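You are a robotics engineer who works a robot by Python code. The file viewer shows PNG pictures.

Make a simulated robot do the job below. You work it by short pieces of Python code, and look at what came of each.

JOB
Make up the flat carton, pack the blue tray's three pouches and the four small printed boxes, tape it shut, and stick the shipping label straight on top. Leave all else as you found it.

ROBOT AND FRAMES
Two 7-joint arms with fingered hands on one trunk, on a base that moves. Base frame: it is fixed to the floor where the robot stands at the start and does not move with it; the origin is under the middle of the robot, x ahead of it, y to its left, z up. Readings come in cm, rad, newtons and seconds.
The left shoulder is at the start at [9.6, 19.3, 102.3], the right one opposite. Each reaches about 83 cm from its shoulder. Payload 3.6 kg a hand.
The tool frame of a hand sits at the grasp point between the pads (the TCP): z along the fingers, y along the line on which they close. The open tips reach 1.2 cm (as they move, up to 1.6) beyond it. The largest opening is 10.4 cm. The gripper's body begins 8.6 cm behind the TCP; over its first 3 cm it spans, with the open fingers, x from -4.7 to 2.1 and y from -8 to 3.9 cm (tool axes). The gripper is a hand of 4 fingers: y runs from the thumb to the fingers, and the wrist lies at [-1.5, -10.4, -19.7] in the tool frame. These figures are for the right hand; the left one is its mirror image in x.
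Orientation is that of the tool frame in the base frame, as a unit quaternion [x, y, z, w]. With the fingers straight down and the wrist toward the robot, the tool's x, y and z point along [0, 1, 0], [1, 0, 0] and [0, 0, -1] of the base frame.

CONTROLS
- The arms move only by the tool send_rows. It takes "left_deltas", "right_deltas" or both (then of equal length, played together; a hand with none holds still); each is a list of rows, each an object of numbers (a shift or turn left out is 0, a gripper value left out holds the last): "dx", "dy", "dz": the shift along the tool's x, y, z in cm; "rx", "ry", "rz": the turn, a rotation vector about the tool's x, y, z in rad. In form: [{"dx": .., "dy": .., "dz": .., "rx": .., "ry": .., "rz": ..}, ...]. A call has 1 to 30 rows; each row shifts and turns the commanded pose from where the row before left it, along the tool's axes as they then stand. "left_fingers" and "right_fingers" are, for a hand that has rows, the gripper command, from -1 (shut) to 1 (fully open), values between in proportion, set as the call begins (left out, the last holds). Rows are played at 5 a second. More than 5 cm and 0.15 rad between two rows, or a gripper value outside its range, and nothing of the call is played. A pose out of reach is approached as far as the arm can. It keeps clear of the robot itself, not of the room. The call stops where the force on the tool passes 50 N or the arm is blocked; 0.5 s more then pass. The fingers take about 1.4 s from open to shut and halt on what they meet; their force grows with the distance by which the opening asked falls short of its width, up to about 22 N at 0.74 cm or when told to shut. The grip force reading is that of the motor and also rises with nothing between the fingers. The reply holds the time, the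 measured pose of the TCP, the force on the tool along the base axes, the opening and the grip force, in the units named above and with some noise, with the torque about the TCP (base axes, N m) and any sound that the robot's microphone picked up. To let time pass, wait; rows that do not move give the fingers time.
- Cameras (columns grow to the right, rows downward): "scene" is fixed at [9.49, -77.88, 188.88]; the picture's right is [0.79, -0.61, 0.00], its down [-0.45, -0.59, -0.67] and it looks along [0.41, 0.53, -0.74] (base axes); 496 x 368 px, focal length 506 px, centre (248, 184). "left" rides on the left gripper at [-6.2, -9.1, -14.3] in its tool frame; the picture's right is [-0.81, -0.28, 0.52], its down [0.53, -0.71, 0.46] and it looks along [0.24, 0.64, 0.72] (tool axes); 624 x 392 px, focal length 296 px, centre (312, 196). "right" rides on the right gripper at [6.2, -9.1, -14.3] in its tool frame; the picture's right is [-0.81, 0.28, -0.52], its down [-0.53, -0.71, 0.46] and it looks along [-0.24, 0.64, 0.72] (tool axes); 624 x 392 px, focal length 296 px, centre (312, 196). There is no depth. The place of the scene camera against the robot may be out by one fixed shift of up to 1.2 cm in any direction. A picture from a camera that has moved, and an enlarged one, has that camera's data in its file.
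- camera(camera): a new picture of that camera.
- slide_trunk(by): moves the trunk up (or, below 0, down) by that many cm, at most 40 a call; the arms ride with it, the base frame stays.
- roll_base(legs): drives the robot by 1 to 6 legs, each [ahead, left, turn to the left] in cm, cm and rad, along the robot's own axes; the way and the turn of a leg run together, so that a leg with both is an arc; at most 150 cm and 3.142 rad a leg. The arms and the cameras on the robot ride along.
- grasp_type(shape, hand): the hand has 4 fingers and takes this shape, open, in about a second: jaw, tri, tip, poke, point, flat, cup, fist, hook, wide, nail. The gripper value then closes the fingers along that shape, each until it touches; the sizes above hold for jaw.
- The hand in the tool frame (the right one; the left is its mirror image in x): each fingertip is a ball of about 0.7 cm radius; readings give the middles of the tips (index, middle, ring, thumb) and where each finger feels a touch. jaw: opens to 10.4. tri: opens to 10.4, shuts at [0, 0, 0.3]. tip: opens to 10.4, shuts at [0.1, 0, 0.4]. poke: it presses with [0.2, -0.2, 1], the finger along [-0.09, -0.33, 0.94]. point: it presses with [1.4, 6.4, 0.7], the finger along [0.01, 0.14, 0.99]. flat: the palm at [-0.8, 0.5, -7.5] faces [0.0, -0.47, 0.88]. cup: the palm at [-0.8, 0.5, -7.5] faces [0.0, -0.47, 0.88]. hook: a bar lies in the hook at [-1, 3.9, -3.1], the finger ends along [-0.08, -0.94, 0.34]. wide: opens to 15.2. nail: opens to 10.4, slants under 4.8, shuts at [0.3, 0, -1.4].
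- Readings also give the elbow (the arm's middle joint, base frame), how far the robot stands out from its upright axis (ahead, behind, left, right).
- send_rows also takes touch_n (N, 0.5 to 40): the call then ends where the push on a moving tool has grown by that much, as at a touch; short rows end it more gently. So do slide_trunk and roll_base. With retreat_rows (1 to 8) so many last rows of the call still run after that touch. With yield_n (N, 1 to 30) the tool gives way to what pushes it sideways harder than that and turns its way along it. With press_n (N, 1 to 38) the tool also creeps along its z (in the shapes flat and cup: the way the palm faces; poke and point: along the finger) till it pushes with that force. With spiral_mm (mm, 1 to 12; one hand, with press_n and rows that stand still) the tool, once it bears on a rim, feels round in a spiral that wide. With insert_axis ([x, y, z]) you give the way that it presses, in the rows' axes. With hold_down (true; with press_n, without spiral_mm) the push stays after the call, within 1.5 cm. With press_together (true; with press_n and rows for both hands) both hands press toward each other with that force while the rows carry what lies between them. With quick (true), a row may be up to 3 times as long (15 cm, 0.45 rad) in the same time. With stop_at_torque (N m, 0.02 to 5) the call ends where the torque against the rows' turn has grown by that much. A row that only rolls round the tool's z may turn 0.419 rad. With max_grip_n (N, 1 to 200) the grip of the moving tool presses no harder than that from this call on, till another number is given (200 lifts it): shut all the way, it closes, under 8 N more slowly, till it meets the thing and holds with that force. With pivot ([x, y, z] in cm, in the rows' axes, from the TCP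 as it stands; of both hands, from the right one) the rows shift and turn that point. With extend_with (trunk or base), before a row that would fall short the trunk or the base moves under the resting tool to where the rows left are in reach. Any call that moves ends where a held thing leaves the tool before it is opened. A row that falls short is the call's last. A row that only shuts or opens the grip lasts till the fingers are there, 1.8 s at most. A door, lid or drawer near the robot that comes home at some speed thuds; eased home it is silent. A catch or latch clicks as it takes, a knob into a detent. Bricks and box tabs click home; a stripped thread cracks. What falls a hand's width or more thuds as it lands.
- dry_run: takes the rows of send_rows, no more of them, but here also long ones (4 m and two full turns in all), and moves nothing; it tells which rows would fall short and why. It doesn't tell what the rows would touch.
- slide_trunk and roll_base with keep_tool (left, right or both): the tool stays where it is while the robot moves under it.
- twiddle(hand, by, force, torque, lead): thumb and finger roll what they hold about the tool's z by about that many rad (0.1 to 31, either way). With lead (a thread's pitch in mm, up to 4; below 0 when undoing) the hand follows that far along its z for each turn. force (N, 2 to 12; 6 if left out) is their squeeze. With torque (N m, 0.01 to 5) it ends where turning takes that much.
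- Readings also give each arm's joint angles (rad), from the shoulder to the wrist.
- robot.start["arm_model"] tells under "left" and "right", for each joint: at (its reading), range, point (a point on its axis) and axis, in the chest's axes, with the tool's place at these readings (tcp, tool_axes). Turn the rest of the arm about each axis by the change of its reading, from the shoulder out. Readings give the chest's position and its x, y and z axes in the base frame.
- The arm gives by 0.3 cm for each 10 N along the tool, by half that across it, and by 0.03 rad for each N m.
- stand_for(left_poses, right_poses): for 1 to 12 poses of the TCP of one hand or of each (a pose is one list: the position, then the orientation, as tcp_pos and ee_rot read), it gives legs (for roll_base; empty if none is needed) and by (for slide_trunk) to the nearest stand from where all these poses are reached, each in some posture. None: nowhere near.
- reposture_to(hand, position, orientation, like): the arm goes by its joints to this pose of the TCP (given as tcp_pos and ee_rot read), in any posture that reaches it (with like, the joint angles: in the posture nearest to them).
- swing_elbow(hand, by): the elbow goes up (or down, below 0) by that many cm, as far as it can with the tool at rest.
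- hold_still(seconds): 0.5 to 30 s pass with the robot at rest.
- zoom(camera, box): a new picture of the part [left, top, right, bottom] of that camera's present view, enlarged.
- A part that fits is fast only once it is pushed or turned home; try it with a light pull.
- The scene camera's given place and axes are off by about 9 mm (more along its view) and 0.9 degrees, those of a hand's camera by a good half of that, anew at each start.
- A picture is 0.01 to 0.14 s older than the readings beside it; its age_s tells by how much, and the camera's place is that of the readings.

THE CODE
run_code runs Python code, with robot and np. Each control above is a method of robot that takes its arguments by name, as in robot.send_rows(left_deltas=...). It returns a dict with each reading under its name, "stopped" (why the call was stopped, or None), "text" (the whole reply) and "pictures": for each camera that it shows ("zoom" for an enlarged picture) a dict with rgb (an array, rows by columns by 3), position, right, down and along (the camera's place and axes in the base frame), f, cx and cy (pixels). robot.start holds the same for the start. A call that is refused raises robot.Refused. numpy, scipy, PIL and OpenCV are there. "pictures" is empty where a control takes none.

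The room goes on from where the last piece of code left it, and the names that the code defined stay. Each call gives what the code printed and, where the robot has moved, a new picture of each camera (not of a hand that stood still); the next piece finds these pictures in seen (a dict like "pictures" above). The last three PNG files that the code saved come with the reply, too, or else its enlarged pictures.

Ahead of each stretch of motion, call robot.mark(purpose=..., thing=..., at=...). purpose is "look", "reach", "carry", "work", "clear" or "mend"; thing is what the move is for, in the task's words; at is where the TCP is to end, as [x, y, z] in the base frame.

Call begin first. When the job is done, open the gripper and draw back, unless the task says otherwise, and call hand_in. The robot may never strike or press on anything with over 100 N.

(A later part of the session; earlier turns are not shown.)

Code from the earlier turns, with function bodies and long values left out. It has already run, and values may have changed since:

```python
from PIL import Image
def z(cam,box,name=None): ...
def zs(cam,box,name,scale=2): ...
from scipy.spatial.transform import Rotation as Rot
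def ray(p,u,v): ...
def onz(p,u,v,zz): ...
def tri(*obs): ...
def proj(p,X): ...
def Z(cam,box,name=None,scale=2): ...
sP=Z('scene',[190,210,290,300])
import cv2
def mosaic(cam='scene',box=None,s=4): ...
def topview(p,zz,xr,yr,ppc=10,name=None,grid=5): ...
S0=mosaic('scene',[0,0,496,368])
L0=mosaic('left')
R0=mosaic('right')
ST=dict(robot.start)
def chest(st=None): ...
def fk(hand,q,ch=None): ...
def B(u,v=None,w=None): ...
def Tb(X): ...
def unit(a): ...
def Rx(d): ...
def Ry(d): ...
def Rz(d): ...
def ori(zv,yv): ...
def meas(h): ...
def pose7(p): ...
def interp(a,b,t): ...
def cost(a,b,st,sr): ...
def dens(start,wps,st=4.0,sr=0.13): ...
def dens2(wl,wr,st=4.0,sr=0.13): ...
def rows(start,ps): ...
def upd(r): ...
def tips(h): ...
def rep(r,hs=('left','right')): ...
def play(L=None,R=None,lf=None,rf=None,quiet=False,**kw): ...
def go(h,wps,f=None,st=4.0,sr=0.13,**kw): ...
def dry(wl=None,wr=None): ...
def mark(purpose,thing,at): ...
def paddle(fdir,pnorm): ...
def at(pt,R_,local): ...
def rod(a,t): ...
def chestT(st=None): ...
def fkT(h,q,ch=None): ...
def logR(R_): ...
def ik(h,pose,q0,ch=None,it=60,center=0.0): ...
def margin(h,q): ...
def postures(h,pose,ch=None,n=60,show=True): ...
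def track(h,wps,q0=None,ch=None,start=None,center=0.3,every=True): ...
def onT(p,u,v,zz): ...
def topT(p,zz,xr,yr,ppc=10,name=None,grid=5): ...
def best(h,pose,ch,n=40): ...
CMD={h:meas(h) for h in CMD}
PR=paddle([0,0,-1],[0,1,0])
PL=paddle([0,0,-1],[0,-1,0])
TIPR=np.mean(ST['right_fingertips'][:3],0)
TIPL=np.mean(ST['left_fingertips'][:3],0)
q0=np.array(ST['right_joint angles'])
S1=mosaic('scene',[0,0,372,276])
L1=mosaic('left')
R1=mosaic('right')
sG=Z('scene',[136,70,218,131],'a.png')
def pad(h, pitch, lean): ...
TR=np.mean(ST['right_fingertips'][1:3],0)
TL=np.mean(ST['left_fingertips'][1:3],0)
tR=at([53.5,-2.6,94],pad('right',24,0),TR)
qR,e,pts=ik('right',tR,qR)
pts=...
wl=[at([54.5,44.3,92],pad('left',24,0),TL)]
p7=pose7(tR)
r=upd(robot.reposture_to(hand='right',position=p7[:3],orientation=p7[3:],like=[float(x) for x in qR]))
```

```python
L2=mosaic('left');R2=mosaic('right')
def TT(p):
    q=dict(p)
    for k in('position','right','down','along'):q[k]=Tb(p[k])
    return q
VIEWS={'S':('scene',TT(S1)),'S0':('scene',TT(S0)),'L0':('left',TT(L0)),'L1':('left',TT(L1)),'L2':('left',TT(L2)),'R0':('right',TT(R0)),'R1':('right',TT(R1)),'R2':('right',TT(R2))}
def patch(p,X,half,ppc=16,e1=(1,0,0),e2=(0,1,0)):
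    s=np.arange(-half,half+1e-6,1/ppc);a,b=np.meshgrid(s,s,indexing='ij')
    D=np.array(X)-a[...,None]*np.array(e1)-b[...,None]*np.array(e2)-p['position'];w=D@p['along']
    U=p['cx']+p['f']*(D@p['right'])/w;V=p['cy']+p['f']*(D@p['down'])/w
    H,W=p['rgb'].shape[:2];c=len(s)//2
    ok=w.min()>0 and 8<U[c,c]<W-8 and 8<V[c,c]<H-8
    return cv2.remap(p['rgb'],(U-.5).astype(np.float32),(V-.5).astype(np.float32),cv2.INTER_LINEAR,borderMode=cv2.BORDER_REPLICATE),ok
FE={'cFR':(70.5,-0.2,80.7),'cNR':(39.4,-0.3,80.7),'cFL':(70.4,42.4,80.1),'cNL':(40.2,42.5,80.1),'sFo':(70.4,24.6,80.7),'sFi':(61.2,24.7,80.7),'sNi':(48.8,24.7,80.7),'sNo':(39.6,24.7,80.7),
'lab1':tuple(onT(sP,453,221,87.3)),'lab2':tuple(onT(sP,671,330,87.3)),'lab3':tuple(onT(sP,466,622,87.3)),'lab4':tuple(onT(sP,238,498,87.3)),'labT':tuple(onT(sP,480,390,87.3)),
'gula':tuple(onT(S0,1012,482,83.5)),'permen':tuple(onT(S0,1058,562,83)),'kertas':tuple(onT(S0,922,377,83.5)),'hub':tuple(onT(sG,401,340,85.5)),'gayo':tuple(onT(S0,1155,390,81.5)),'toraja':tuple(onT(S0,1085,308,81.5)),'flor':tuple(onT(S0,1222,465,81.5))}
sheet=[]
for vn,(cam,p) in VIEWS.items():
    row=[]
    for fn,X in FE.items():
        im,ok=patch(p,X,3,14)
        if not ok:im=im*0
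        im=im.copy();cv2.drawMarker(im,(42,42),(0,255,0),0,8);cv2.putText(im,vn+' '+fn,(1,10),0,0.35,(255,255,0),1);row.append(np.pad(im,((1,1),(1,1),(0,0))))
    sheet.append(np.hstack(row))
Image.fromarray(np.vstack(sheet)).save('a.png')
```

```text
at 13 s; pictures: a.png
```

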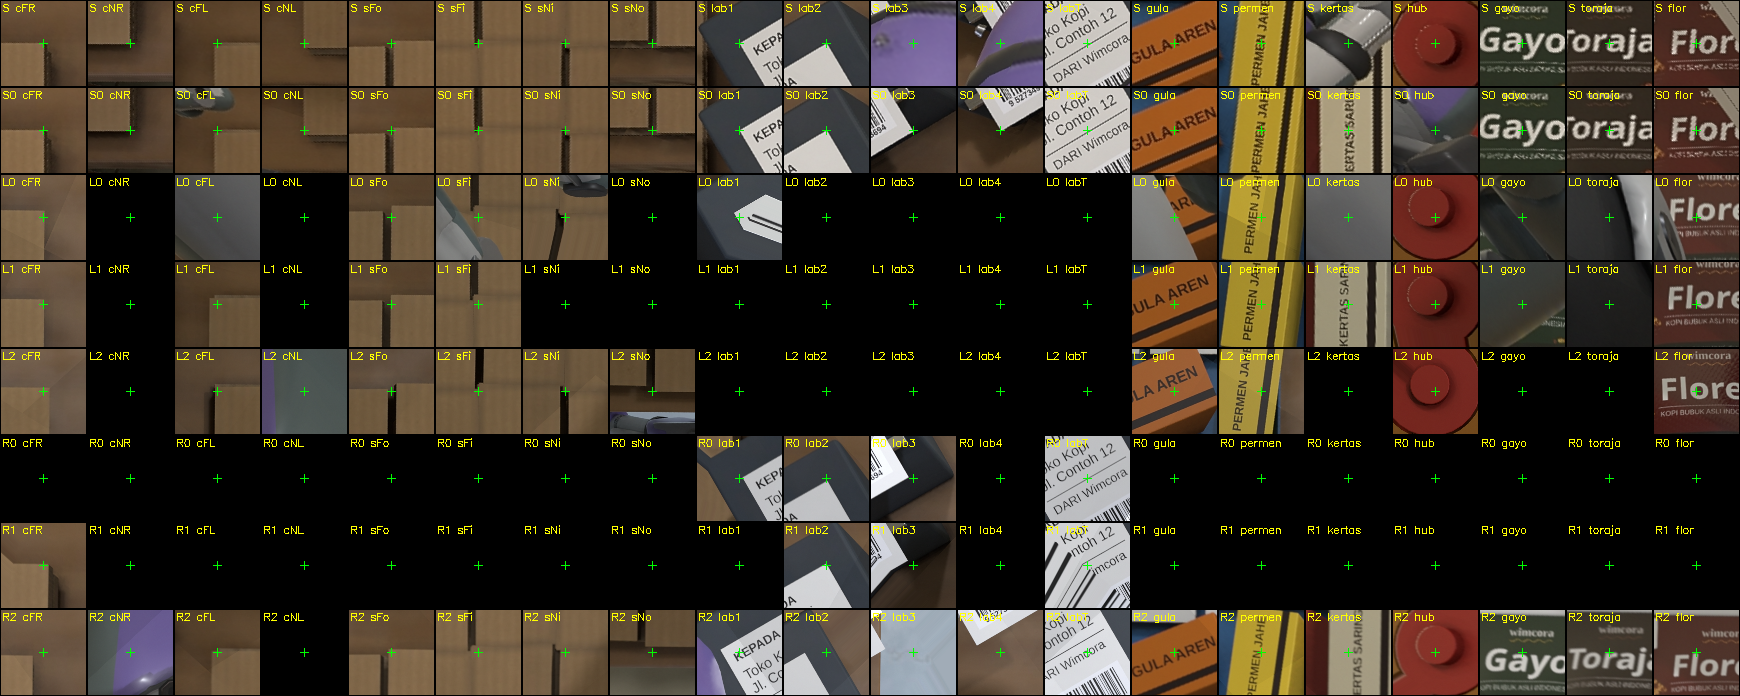

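```python
from scipy.optimize import least_squares
pS=VIEWS['S0'][1]
def onplane(p,u,v,P0,n):
    o,d=ray(p,u,v);return o+d*((np.array(P0)-o)@n)/(d@n)
t1=onplane(pS,1398,237,[0,20.07,0],np.array([0,1.,0]));t2=onplane(pS,1820,603,[0,-22.13,0],np.array([0,1.,0]));print(t1,t2)
ce1=unit((t1+t2)/2-np.array([90.25,-1,79.6]));ce1[1]=0;cn=np.cross(ce1,[0,1,0])
FT={k:(np.array(FE[k]),(1,0,0),1.6) for k in('lab1','lab2','lab3','lab4','labT','gula','permen','kertas','hub','gayo','toraja','flor','sFi','sNi','cFR','sFo')}
for i,(u,v) in enumerate([(1300,605),(1450,815),(1405,560),(1485,650),(1322,475),(1445,700),(1380,380),(1475,450),(1525,580),(1420,290)]):
    FT['card%d'%i]=(onplane(pS,u,v,[90.25,0,79.6],cn),ce1,3.0)
def match(pr,p,X,e1,half,srch=2.2,ppc=20):
    a,ok=patch(pr,X,half,ppc,e1);b,ok2=patch(p,X,half+srch,ppc,e1)
    if not(ok and ok2):return None
    f=lambda im:cv2.GaussianBlur(cv2.cvtColor(im,cv2.COLOR_RGB2GRAY).astype(np.float32),(0,0),1.2)
    m=cv2.matchTemplate(f(b),f(a),cv2.TM_CCOEFF_NORMED);i,j=np.unravel_index(m.argmax(),m.shape);c=(m.shape[0]-1)/2
    if min(i,j)==0 or max(i,j)==m.shape[0]-1:return None
    return X-(i-c)/ppc*np.array(e1)-(j-c)/ppc*np.array([0,1,0]),m.max()
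OBS=[]
for fn,(X,e1,hf) in FT.items():
    ref='S' if fn=='hub' else 'S0';OBS.append((fn,ref,proj(VIEWS[ref][1],X)));s=fn
    for vn in VIEWS:
        if vn[0]=='S':continue
        m=match(VIEWS[ref][1],VIEWS[vn][1],X,e1,hf)
        if m and m[1]>0.78:OBS.append((fn,vn,proj(VIEWS[vn][1],m[0])));s+=' %s:%.2f'%(vn,m[1])
    print(s)
CAL={c:np.zeros(6) for c in('scene','left','right')}
def corr(p,c):
    M=np.column_stack([p['right'],p['down'],p['along']]);M2=M@Rot.from_rotvec(c[3:]).as_matrix()
    q=dict(p);q['position']=p['position']+M@c[:3];q['right'],q['down'],q['along']=M2.T;return q
def BA(OBS,X0,extra=None):
    names=[n for n in X0 if sum(o[0]==n for o in OBS)>1];ob=[o for o in OBS if o[0] in names];cams=list(CAL)
    def res(x):
        cv={vn:corr(VIEWS[vn][1],x[6*cams.index(VIEWS[vn][0]):][:6]) for vn in set(o[1] for o in ob)};out=[]
        for fn,vn,uv in ob:
            X=x[18+3*names.index(fn):][:3];p=cv[vn];d=(X-p['position'])@p['along']
            out+=list((proj(p,X)-uv)/p['f']*d/(0.05+0.0015*d*(vn[0]!='S')))
        for i,c in enumerate(cams):
            k=1 if c=='scene' else 0.55
            out+=list(x[6*i:6*i+3]/(0.7*k))+list(x[6*i+3:6*i+6]/(0.011*k))
        if extra:out+=list(extra(x,names,cams))
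        return np.array(out)
    s=least_squares(res,np.r_[np.concatenate([CAL[c] for c in cams]),np.concatenate([X0[n] for n in names])],loss='soft_l1',x_scale=np.r_[[1,1,1,.01,.01,.01]*3,np.ones(3*len(names))])
    for i,c in enumerate(cams):CAL[c]=s.x[6*i:6*i+6];print(c,CAL[c][:3],np.degrees(CAL[c][3:]))
    r=s.fun[:2*len(ob)].reshape(-1,2);print('rms',np.sqrt((r**2).mean()),[(o[0],o[1],round(np.linalg.norm(x),1)) for o,x in zip(ob,r) if np.linalg.norm(x)>2.5])
    return {n:s.x[18+3*i:21+3*i] for i,n in enumerate(names)}
XS=BA(OBS,{k:v[0] for k,v in FT.items()})
for k,v in XS.items():print(k,v)
```

```text
[105.33  20.07 106.12] [105.48 -22.13 105.97]
lab1 L0:0.94 R0:0.99 R2:0.93
lab2 R0:1.00 R1:1.00 R2:1.00
lab3 R0:0.98 R1:0.99 R2:0.79
lab4 R2:0.99
labT R0:0.86 R2:0.84
gula L1:0.98 L2:0.97 R2:0.94
permen L0:0.96 L1:0.99 L2:0.97 R2:0.97
kertas L1:0.95 R2:0.91
hub L0:0.96 L1:0.98 R2:0.95
gayo R2:0.93
toraja R2:0.94
flor L0:0.96 L1:0.98 L2:0.91 R2:0.94
sFi L0:0.91 L1:0.99 L2:0.98 R2:0.99
sNi L0:0.80 L2:0.97 R2:0.99
cFR L0:0.87 L1:0.93 L2:0.83 R1:0.97 R2:0.96
sFo L0:0.99 L1:0.99 L2:0.80 R2:0.99
card0 L0:1.00 L1:1.00 L2:1.00 R2:0.99
card1 L0:0.99 L1:1.00 L2:0.99 R0:0.99 R1:0.99
card2 L0:0.99 L1:1.00
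card3 L0:0.87 L1:1.00
card4 L0:0.99 R2:0.98
card5 L0:0.99 L1:0.99
card6 L0:1.00 L1:0.99
card7 L1:0.93
card8
card9 L1:0.88
scene [-0.46 -0.53  1.07] [-0.04  0.1   0.45]
left [0.15 0.28 0.01] [-0.06 -0.13  0.07]
right [ 0.24  0.01 -1.24] [ 0.24  0.09 -0.19]
rms 0.29718203049876835 [('sNi', 'L0', np.float64(2.6))]
lab1 [54.12 -7.28 87.56]
lab2 [ 57.98 -13.81  87.51]
lab3 [ 48.21 -19.58  87.33]
lab4 [ 44.32 -12.97  87.46]
labT [ 52.06 -13.02  87.51]
gula [81.48 33.45 83.07]
permen [80.36 24.03 82.62]
kertas [81.36 49.   82.89]
hub [61.31 53.16 85.88]
gayo [98.62 39.66 81.49]
toraja [99.26 52.56 81.43]
flor [98.38 28.81 81.43]
sFi [61.21 24.72 81.35]
sNi [48.92 24.87 81.34]
cFR [70.2  -0.01 81.34]
sFo [70.26 24.49 81.39]
card0 [92.24  9.21 85.19]
card1 [ 90.97 -11.05  83.29]
card2 [96.32  3.68 92.36]
card3 [96.09 -5.74 91.98]
card4 [96.4  13.91 92.34]
card5 [93.78 -5.47 88.01]
card6 [100.47  14.09  99.33]
card7 [100.91   3.98 100.18]
card9 [103.8   15.35 105.02]
at 13 s; pictures: none, as the robot has not moved
```

```python
def C(p,cam): return corr(TT(p),CAL[cam])
def ZC(cam,box,name=None,scale=2): return C(Z(cam,box,name,scale),cam)
def MC(cam,box=None,s=4): return C(mosaic(cam,box,s),cam)
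def V(vn): return corr(VIEWS[vn][1],CAL[VIEWS[vn][0]])
a=[topview(V(n),80.7,(38,74),(36,50),20,grid=2) for n in('S','L2','R2')]
Image.fromarray(np.hstack(a)).save('a.png')
a=[topview(V(n),81.35,(38,74),(-7,7),20,grid=2) for n in('S0','L0','L2','R2')]
Image.fromarray(np.hstack(a)).save('b.png')
print(tips('left'),tips('right'))
```

```text
[[56.96 43.68 93.95]
 [55.51 44.17 92.06]
 [53.17 44.24 91.89]
 [57.9  44.27 99.32]] [[ 56.08  -2.63  96.02]
 [ 54.58  -3.18  93.99]
 [ 52.22  -3.01  93.98]
 [ 56.94  -3.14 101.28]]
at 13 s; pictures: a.png, b.png
```

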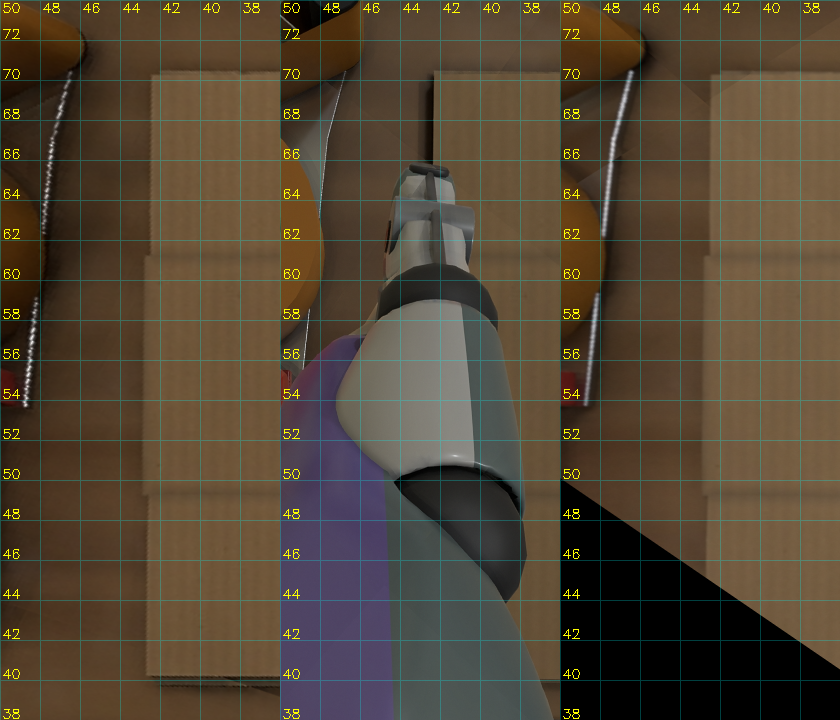

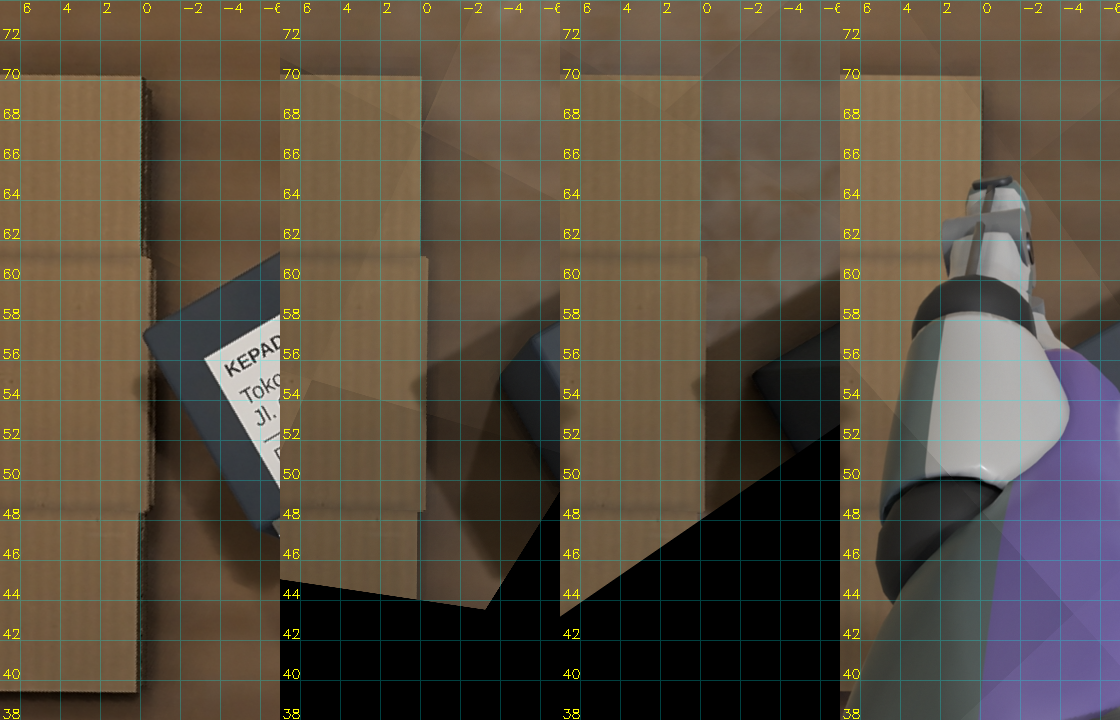

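```python
TR=np.mean(ST['right_fingertips'][1:3],0);TL=np.mean(ST['left_fingertips'][1:3],0)
PLp=pad('left',24,0);PRp=pad('right',24,0)
def both(wl,wr,st=4.0,sr=0.13,**kw):
    L,R=dens2(wl,wr,st,sr);return play(L,R,**kw)
mark('reach','flat carton',at([54.8,44.3,80.8],PLp,TL)[0])
both([at([54.8,44.4,84],PLp,TL),at([54.8,44.3,81.7],PLp,TL)],[at([53.8,-2.0,84],PRp,TR),at([53.8,-1.9,81.7],PRp,TR)],st=3)
print(tips('left'),tips('right'))
r=go('left',[at([54.8,44.3,79.9],PLp,TL)],st=0.12,touch_n=2.5)
print(tips('left'))
```

```text
t 14.5 stopped: None
  left p [53.27 37.46 89.63] err [-0.23 -0.09 -0.21] 0.3deg F [-0.31 -0.56  0.7 ] M [ 0.   -0.01 -0.02] gap 0.0 grip 0.1 
      q [ 1.09  1.18 -0.65  1.63  1.67 -1.14  1.5 ] elbow [ 15.48  50.75 106.77]
  right p [52.43  4.91 89.84] err [-0.05  0.07  0.05] 0.2deg F [ 0.4  -1.15 -0.7 ] M [ 0.01 -0.01 -0.03] gap 0.0 grip 0.0 
      q [ 1.7   0.93 -1.58  2.3  -2.36  1.06  0.02] elbow [ 40.33 -36.56 109.12]
  > left joints allow a turn about the tool's z of: [2.443, -1.396]
  > right joints allow a turn about the tool's z of: [5.236, -0.349]
[[57.24 43.69 83.48]
 [55.79 44.19 81.59]
 [53.45 44.27 81.43]
 [58.18 44.27 88.86]] [[56.41 -1.32 83.71]
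 [54.96 -1.92 81.77]
 [52.6  -1.75 81.75]
 [57.33 -1.87 89.06]]
t 16.6 stopped: stopped in row 8 (left hand): the force on the tool changed by as much as was asked; the commanded pose now lies on the row's line, as far along as the tool got
  left p [53.51 37.71 89.01] err [0.01 0.17 0.97] 0.2deg F [0.28 0.15 2.1 ] M [-0.01  0.01  0.  ] gap 0.0 grip 0.0 
      q [ 1.09  1.16 -0.65  1.61  1.66 -1.14  1.49] elbow [ 15.52  50.62 106.14]
  > left_touch: [-, -, [3.65, 10.63, -2.42], -]
  > left joints allow a turn about the tool's z of: [2.269, -1.396]
  > stopped in row 8 (left hand): the force on the tool changed by as much as was asked; the commanded pose now lies on the row's line, as far along as the tool got
[[57.45 43.96 82.86]
 [55.84 44.34 81.  ]
 [53.65 44.53 80.81]
 [58.39 44.55 88.24]]
at 17 s; pictures: scene, right, left
```

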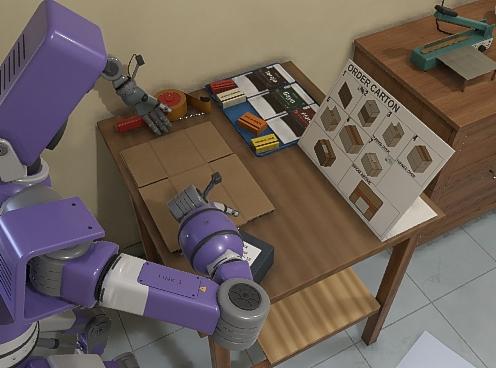

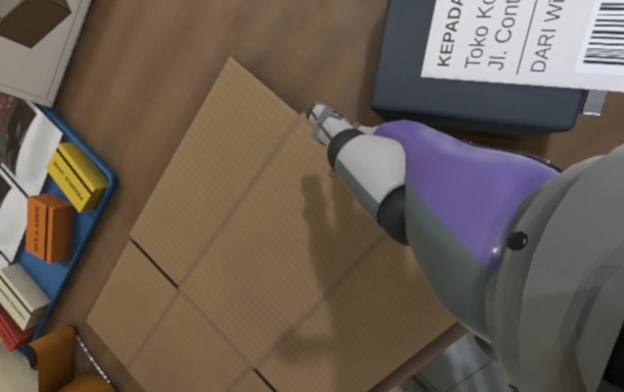

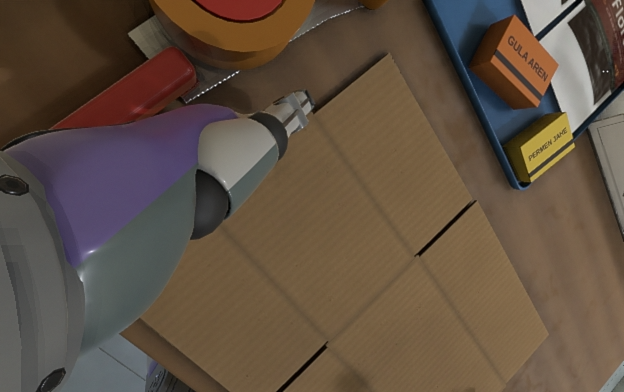

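```python
p,R_=meas('left');print('touch',p+R_@np.array([3.65,10.63,-2.42]))
ZT=80.0
mark('work','flat carton',at([53.8,-0.7,83],PRp,TR)[0])
both([at([54.8,44.0,80.95],PLp,TL),at([54.8,43.15,80.95],PLp,TL)],[at([53.8,-1.7,81.0],PRp,TR),at([53.8,-0.75,81.0],PRp,TR)],st=0.5)
print(tips('left'),tips('right'))
```

```text
touch [53.53 44.88 80.02]
t 17.9 stopped: None
  left p [53.34 36.32 89.09] err [-0.16 -0.07 -0.  ] 0.4deg F [-1.02  1.86  1.2 ] M [0.19 0.   0.04] gap 0.0 grip 0.0 
      q [ 1.08  1.17 -0.66  1.66  1.63 -1.12  1.54] elbow [ 15.13  50.5  106.38]
  right p [52.46  5.84 89.17] err [-0.01 -0.15  0.08] 0.2deg F [ 0.27 -2.79  0.7 ] M [-0.13  0.03 -0.03] gap 0.0 grip 0.1 
      q [ 1.68  0.88 -1.58  2.28 -2.38  1.08  0.04] elbow [ 40.81 -35.43 108.63]
  > left_touch: [-, [1.26, 10.83, -1.41], -, -]
  > right_touch: [-, [-1.0, 10.41, -1.46], [-3.21, 9.47, -1.88], -]
  > left joints allow a turn about the tool's z of: [2.443, -1.396]
  > right joints allow a turn about the tool's z of: [5.411, -0.349]
[[57.29 42.59 82.97]
 [55.91 43.17 81.07]
 [53.53 43.31 81.  ]
 [58.23 43.16 88.35]] [[56.43 -0.49 82.92]
 [54.88 -0.95 80.97]
 [52.62 -0.92 81.01]
 [57.33 -0.97 88.38]]
at 18 s; pictures: scene, right, left
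```

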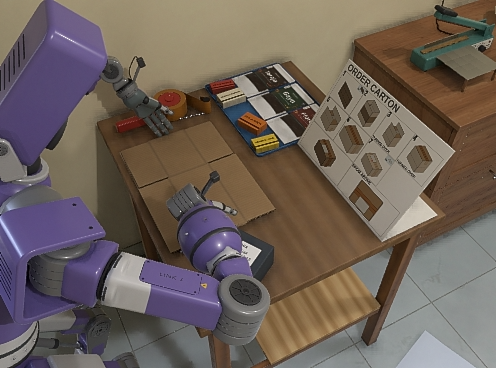

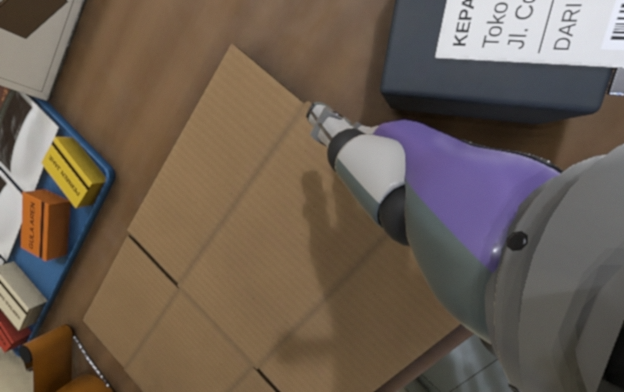

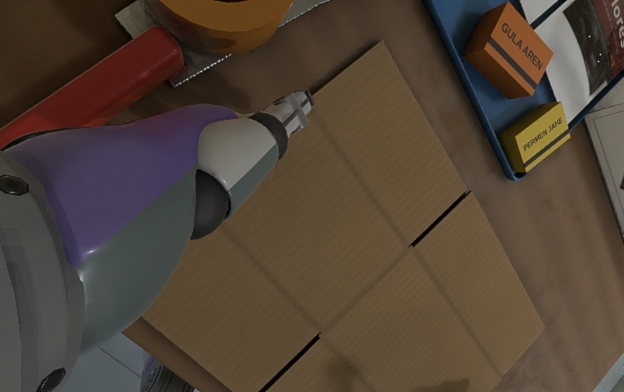

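```python
W_=17.8;L_=25.3
def arc(th,dl=0.0,dz=0.0,leanL=0,leanR=0):
    t=np.radians(th)
    return at([54.8,43.15-W_*(1-np.cos(t))-dl,80.95],pad('left',24,leanL),TL),at([53.8,-0.75,81.0+W_*(np.sin(t)-0.04)+dz],pad('right',24,leanR),TR)
ps=[arc(th,0.35) for th in (2.3,4,7,10,13,16,19,22,25)]
mark('work','flat carton',ps[-1][1][0])
play([p[0] for p in ps],[p[1] for p in ps]);print(tips('left'),tips('right'))
```

```text
t 20.2 stopped: None
  left p [53.36 34.35 89.18] err [-0.14 -0.03  0.09] 1.3deg F [-0.74  0.79  6.3 ] M [ 0.56 -0.05  0.03] gap 0.0 grip 0.0 
      q [ 1.09  1.16 -0.67  1.73  1.58 -1.11  1.63] elbow [ 15.68  50.12 105.9 ]
  right p [52.31  5.93 96.  ] err [-0.16 -0.06  0.1 ] 0.1deg F [-0.43 -0.48  0.8 ] M [ 0.01 -0.01  0.  ] gap 0.0 grip 0.1 
      q [ 1.84  0.9  -1.5   2.35 -2.17  1.18  0.03] elbow [ 41.76 -35.46 112.21]
  > left_touch: [-, [1.38, 10.89, -1.51], [3.36, 10.12, -1.94], -]
  > left joints allow a turn about the tool's z of: [2.618, -1.571]
  > right joints allow a turn about the tool's z of: [6.109, -0.524]
[[57.33 40.71 83.16]
 [56.01 41.   81.14]
 [53.47 40.94 81.26]
 [58.24 41.2  88.55]] [[56.3  -0.37 89.73]
 [54.72 -0.65 87.82]
 [52.34 -0.74 87.87]
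 [57.2  -0.87 95.19]]
at 20 s; pictures: scene, right, left
```

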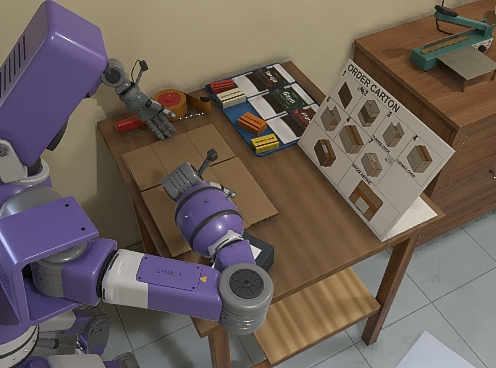

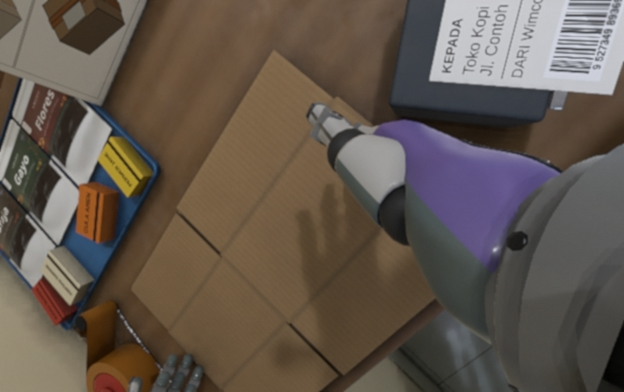

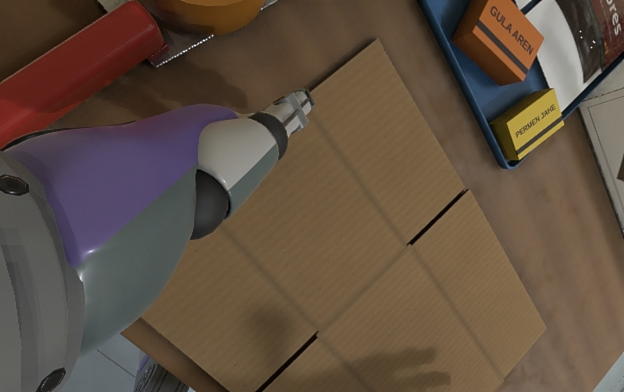

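```python
L3=MC('left');R3=MC('right');S3=MC('scene',[0,92,372,276])
a=[topview(p,80.7,(38,74),(36,50),20,grid=2) for p in(S3,L3,R3)]+[topview(p,81.35,(38,74),(-7,7),20,grid=2) for p in(L3,R3)]
Image.fromarray(np.hstack(a)).save('a.png')
Z('scene',[130,100,200,150],'b.png');Z('right',[120,330,230,392],'c.png');
```

```text
at 20 s; pictures: a.png, b.png, c.png
```

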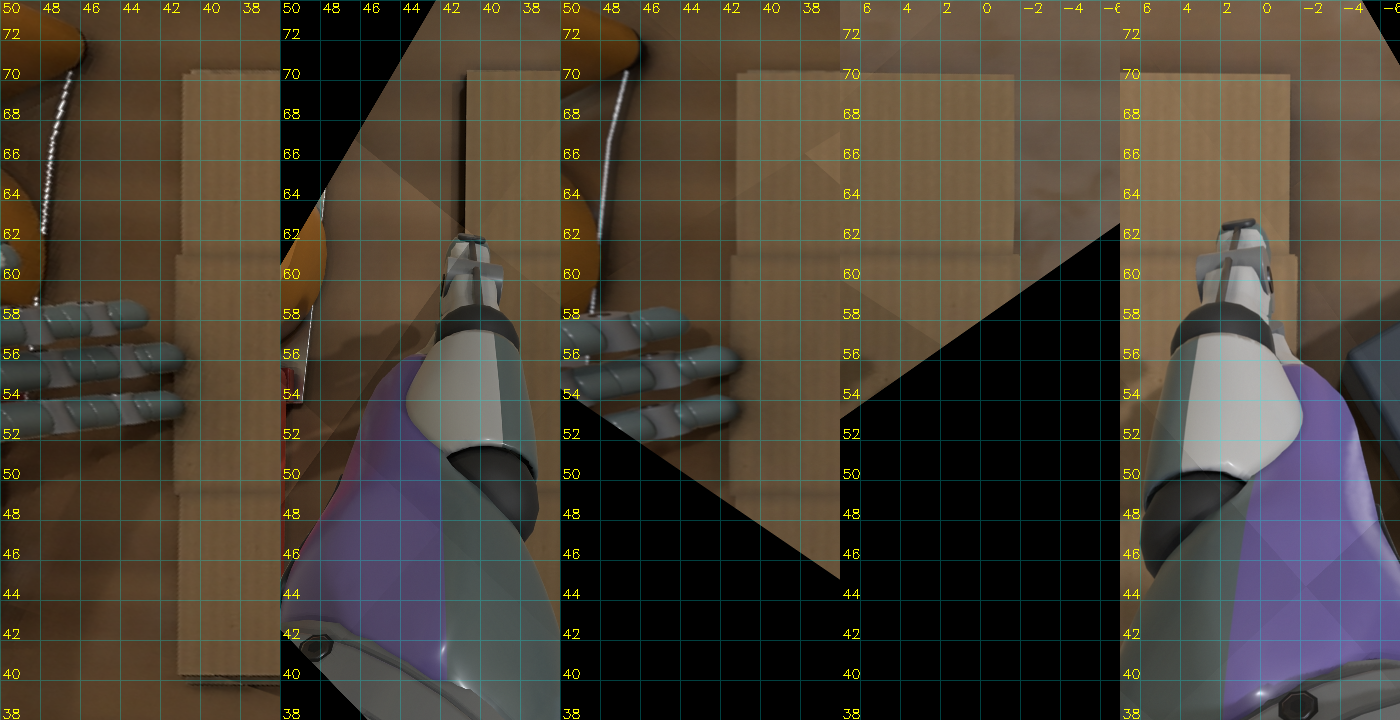

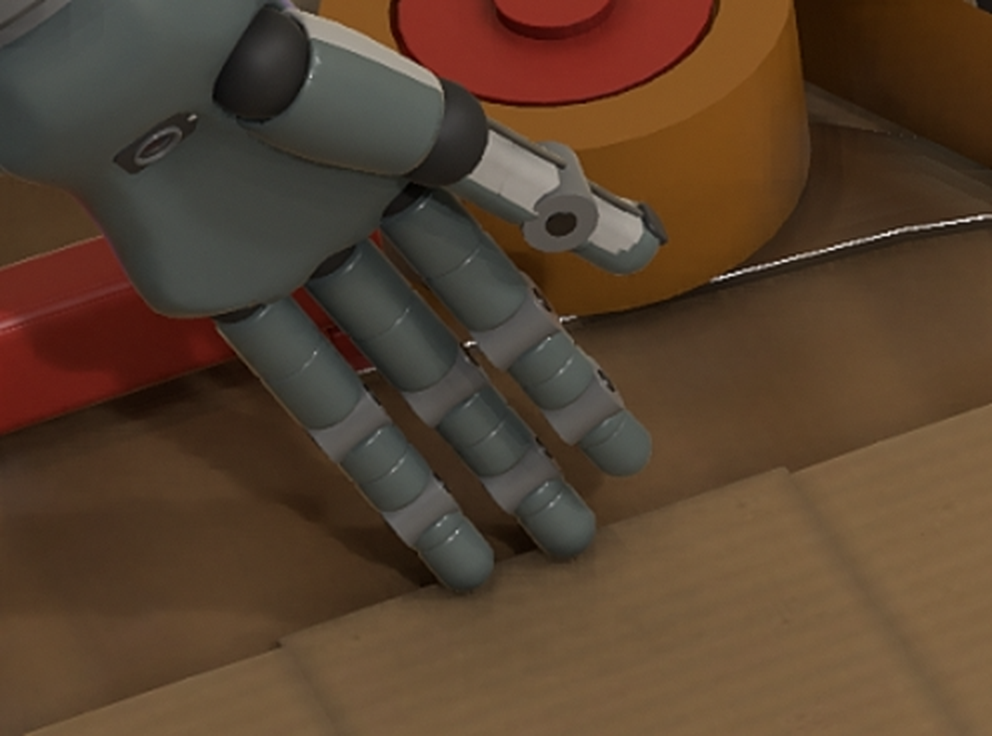

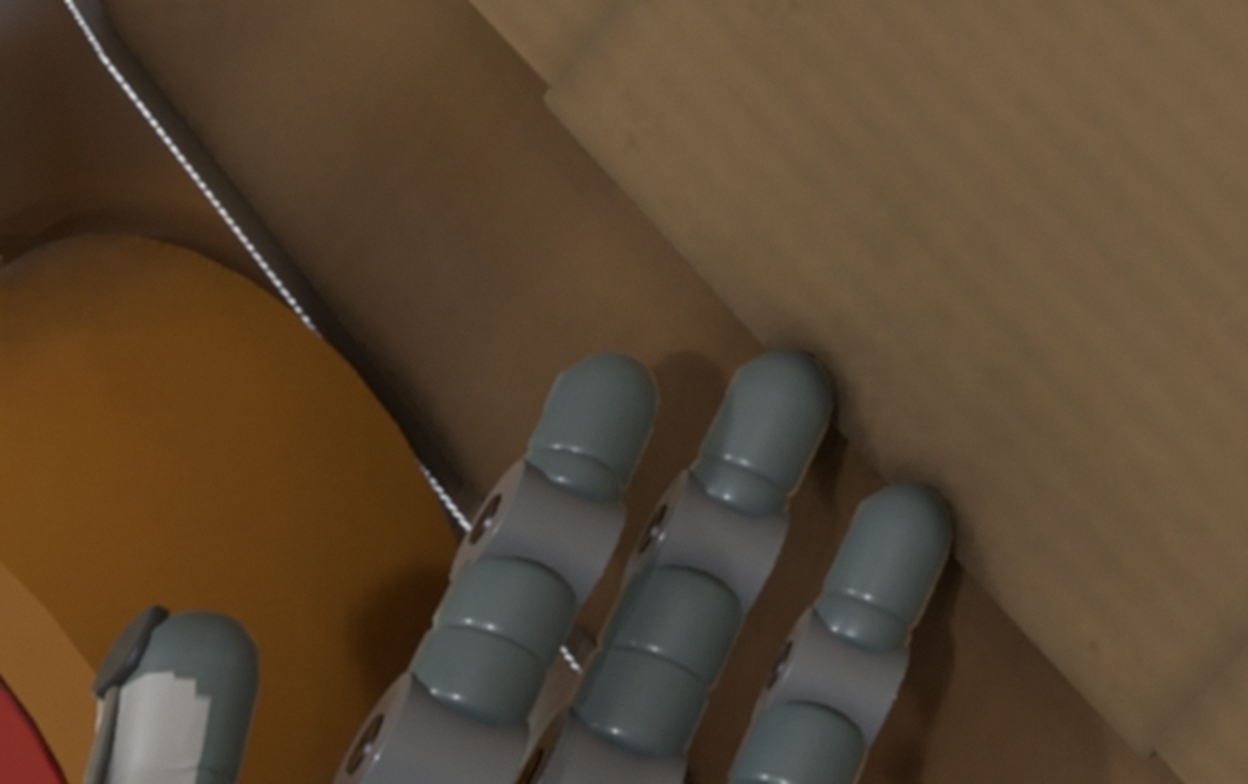

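```python
mark('mend','flat carton',at([54.8,43.2,80.9],PLp,TL)[0])
go('left',[at([54.8,43.3,80.9],PLp,TL)],st=0.6);print(tips('left'))
def edges():
    L3=C(robot.camera(camera='left')['pictures']['left'],'left');R3=C(robot.camera(camera='right')['pictures']['right'],'right')
    return L3,R3
L3=MC('left');R3=MC('right')
a=[topview(p,80.7,(38,74),(36,50),20,grid=2) for p in(L3,R3)]+[topview(p,81.35,(38,74),(-7,7),20,grid=2) for p in(L3,R3)]
Image.fromarray(np.hstack(a)).save('a.png')
```

```text
t 21.5 stopped: None
  left p [53.37 36.3  89.08] err [-0.12 -0.25  0.04] 0.2deg F [-0.49 -1.3   3.1 ] M [0.08 0.   0.  ] gap 0.0 grip 0.1 
      q [ 1.08  1.16 -0.65  1.66  1.64 -1.13  1.53] elbow [ 15.5   50.56 106.4 ]
  > left_touch: [-, [1.52, 11.41, -1.76], [3.67, 10.59, -2.29], -]
  > left joints allow a turn about the tool's z of: [2.443, -1.396]
[[57.33 42.52 82.92]
 [55.89 43.03 80.94]
 [53.54 42.98 80.91]
 [58.28 43.12 88.29]]
at 22 s; pictures: scene, left, a.png
```

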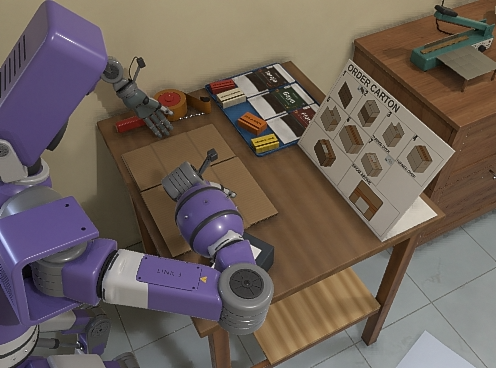

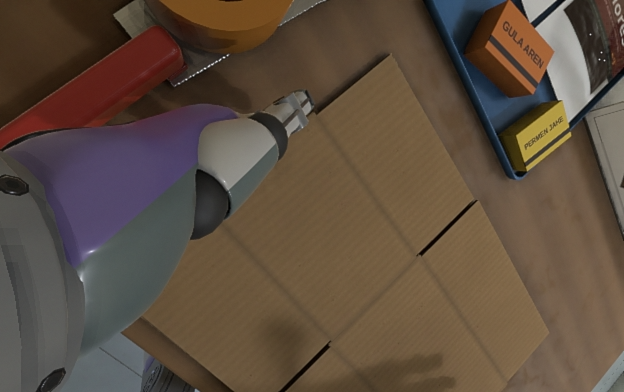

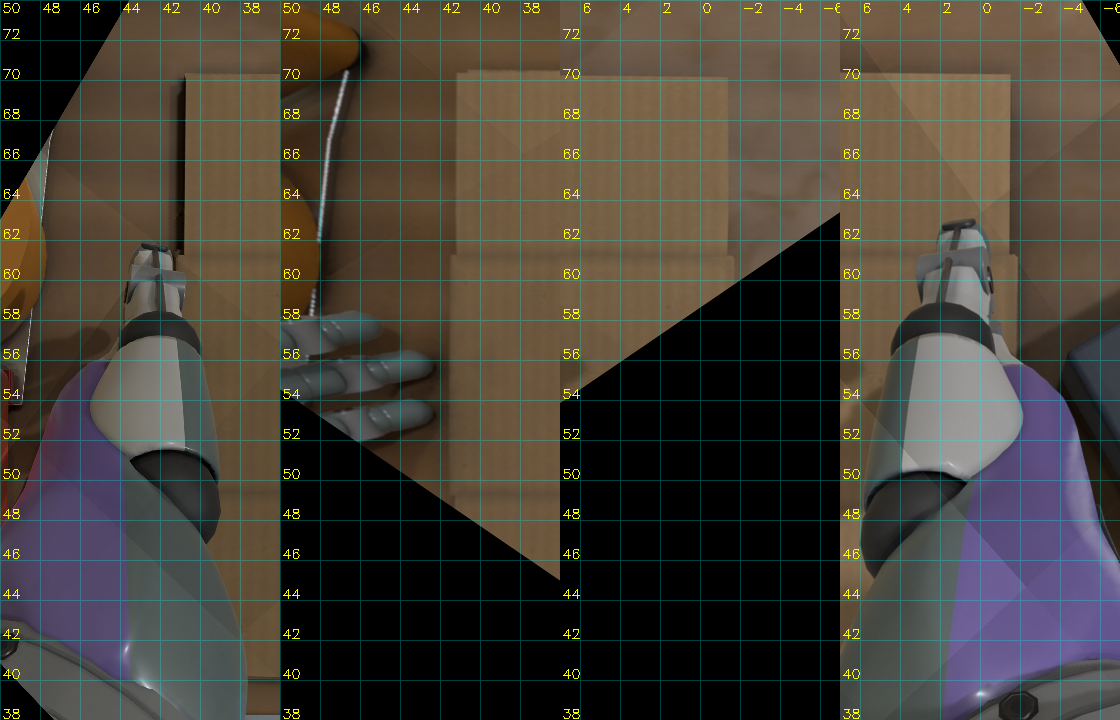

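```python
mark('mend','flat carton',at([52,-0.5,81],PRp,TR)[0])
go('right',[at([52,-2.8,86.5],PRp,TR),at([52,-3.0,82.5],PRp,TR)],st=2.0,touch_n=4)
print(tips('right'))
go('right',[at([52,-3.0,81.0],PRp,TR)],st=0.3,touch_n=3)
print(tips('right'))
```

```text
t 24.9 stopped: None
  right p [50.6   3.7  90.55] err [-0.07 -0.04 -0.04] 0.1deg F [-0.2   0.57  0.2 ] M [-0.01  0.03 -0.01] gap 0.0 grip 0.1 
      q [ 1.69  0.98 -1.55  2.39 -2.36  1.1   0.04] elbow [ 39.34 -37.52 109.48]
  > left_touch: [-, [1.54, 11.39, -1.82], -, -]
  > right joints allow a turn about the tool's z of: [5.236, -0.349]
[[54.61 -2.48 84.4 ]
 [53.02 -2.87 82.37]
 [50.64 -2.97 82.43]
 [55.5  -3.08 89.74]]
t 26.4 stopped: None
  right p [50.61  3.74 89.16] err [-0.06  0.    0.07] 0.1deg F [ 0.77  0.23 -0.9 ] M [ 0.01 -0.03  0.01] gap 0.0 grip 0.0 
      q [ 1.67  0.97 -1.59  2.36 -2.42  1.06  0.04] elbow [ 38.83 -37.13 108.64]
  > left_touch: [-, [1.41, 11.45, -1.84], [3.72, 10.52, -2.28], -]
  > right joints allow a turn about the tool's z of: [5.236, -0.349]
[[54.57 -2.55 82.96]
 [53.04 -2.83 80.99]
 [50.66 -2.93 81.04]
 [55.51 -3.04 88.36]]
at 26 s; pictures: scene, right
```

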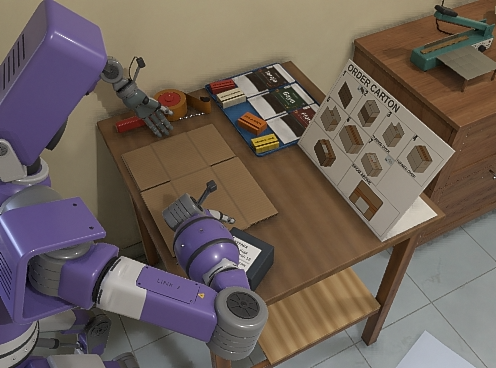

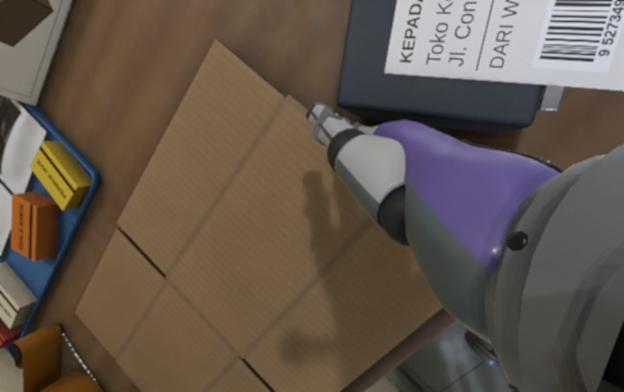

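```python
mark('work','flat carton',at([52,-0.3,81],PRp,TR)[0])
go('right',[at([52,-1.1,80.95],PRp,TR)],st=0.7,quiet=True)
r=play(R=[CMD['right']]*6,press_n=7,quiet=True);rep(r);print(tips('left'),tips('right'))
```

```text
t 29.1 stopped: None
  left p [53.2  36.55 88.94] err [-0.3   0.01 -0.1 ] 0.7deg F [0.04 2.14 3.3 ] M [ 0.31 -0.05  0.01] gap 0.0 grip 0.1 
      q [ 1.08  1.16 -0.65  1.65  1.63 -1.12  1.53] elbow [ 15.42  50.48 106.12]
  right p [50.7   6.37 88.86] err [0. 0. 0.] 0.0deg F [-1.04 -4.64  1.2 ] M [-0.36  0.02 -0.05] gap 0.0 grip 0.1 
      q [ 1.66  0.86 -1.58  2.33 -2.43  1.13  0.09] elbow [ 41.14 -34.73 108.11]
  > left_mean force: [0.04, 0.58, 2.57]
  > left_touch: [-, [1.42, 11.19, -1.88], [3.22, 9.67, -2.02], -]
  > right_mean force: [-0.7, -2.46, 0.69]
  > right_touch: [-, [-1.18, 10.56, -1.57], [-3.24, 9.64, -1.93], -]
  > right joints allow a turn about the tool's z of: [5.236, -0.349]
[[57.16 42.9  82.88]
 [55.68 43.57 80.79]
 [53.38 43.53 80.82]
 [58.09 43.4  88.24]] [[54.7   0.22 82.67]
 [53.07 -0.5  80.7 ]
 [50.73 -0.47 80.71]
 [55.58 -0.43 88.11]]
at 29 s; pictures: scene, right
```

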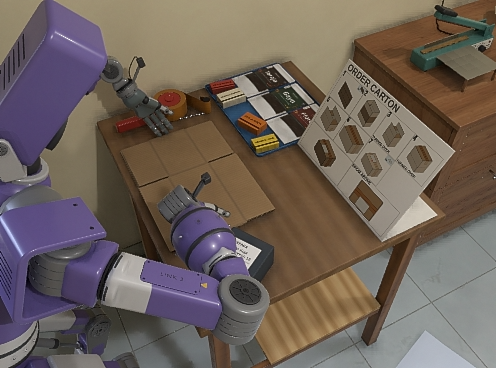

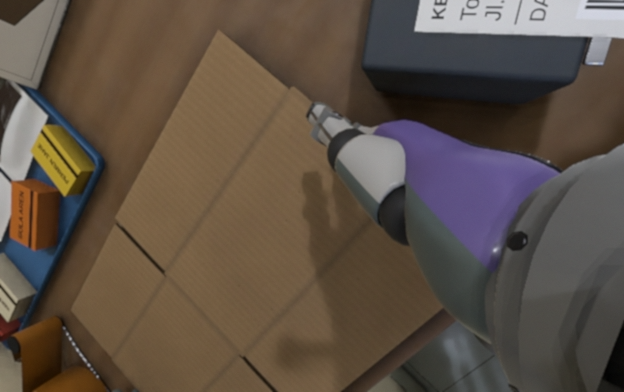

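```python
def rel(h,d=(0,0,0),R_=None,about=None,base=None):
    p,Q=base or CMD[h];R_=np.eye(3) if R_ is None else R_
    c=p if about is None else p+Q@np.array(about)
    return (c+R_@(p-c)+np.array(d,float),R_@Q)
mark('work','flat carton',rel('right',[0,0.3,2.5])[0])
r=go('right',[rel('right',[0,0,2.5])],st=0.25,press_n=7,quiet=True);rep(r);print(tips('left'),tips('right'))
Z('scene',[110,130,210,260],'a.png');
```

```text
t 31.6 stopped: None
  left p [53.34 36.72 89.09] err [-0.15  0.18  0.05] 1.1deg F [0.15 5.71 2.  ] M [ 0.58 -0.04  0.04] gap 0.0 grip 0.0 
      q [ 1.08  1.17 -0.66  1.65  1.62 -1.13  1.54] elbow [ 15.57  50.7  106.15]
  right p [50.77  6.75 91.35] err [0. 0. 0.] 0.0deg F [ 0.34 -5.62 -0.2 ] M [-0.44  0.02 -0.15] gap 0.0 grip 0.1 
      q [ 1.71  0.85 -1.54  2.35 -2.35  1.19  0.09] elbow [ 41.79 -34.47 108.93]
  > left_touch: [-, [1.26, 10.64, -1.4], [3.45, 9.65, -1.91], -]
  > right_touch: [-, [-1.1, 10.33, -1.5], [-3.17, 9.53, -1.86], -]
  > right joints allow a turn about the tool's z of: [5.411, -0.349]
[[57.34 43.14 83.03]
 [55.76 43.64 81.14]
 [53.43 43.6  81.01]
 [58.22 43.57 88.43]] [[54.79  0.39 85.23]
 [53.09 -0.11 83.37]
 [50.8  -0.19 83.27]
 [55.6  -0.09 90.65]]
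at 32 s; pictures: scene, right, a.png
```

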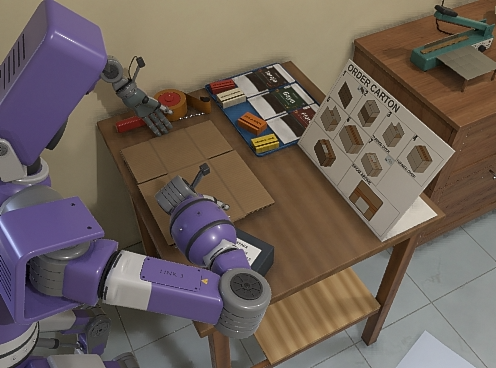

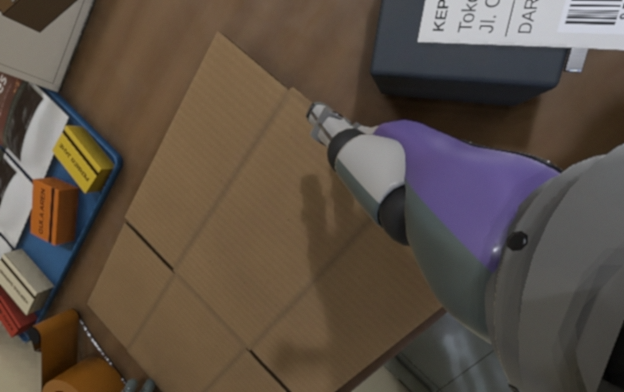

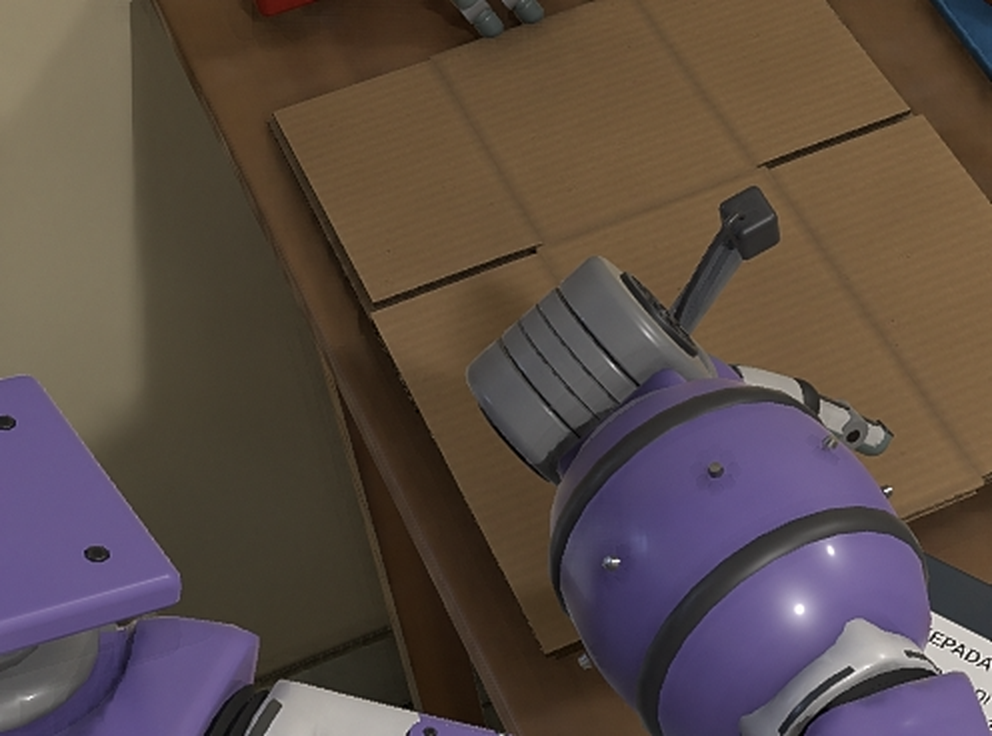

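```python
def locate(X,views,half=1.5,ref=0,e1=(1,0,0),srch=2.5):
    X=np.array(X,float)
    for it in range(2):
        ob=[(views[ref],*proj(views[ref],X))];sc=[]
        for i,p in enumerate(views):
            if i==ref:continue
            m=match(views[ref],p,X,e1,half,srch)
            if m and m[1]>0.7:ob.append((p,*proj(p,m[0])));sc.append(round(float(m[1]),2))
        if len(ob)<2:return None
        X,e=tri(*ob)
    return X,e,sc
Lc=MC('left');Rc=MC('right');Sc=MC('scene',[0,92,372,276])
a=[topview(p,83,(36,74),(-5,47),10,grid=5) for p in(Lc,Rc,Sc)]
Image.fromarray(np.hstack(a)).save('a.png')
for X in([61.2,25.2,83],[49,25.2,83],[70.3,25,83],[70.3,0.8,83.6],[70.3,42.6,80.7]):print(locate(X,[Rc,Lc,Sc]))
```

```text
(array([61.38, 25.88, 82.39]), [0.05, 0.05, 0.03], [0.98, 0.99])
(array([48.95, 25.89, 82.38]), [0.01, 0.03, 0.02], [0.96, 0.98])
(array([70.65, 25.53, 82.45]), [0.03, 0.08, 0.05], [0.74, 0.98])
(array([70.11,  0.78, 83.73]), [0.04, 0.08, 0.05], [0.93, 0.96])
(array([70.22, 42.33, 80.85]), [0.02, 0.02], [0.99])
at 32 s; pictures: a.png
```

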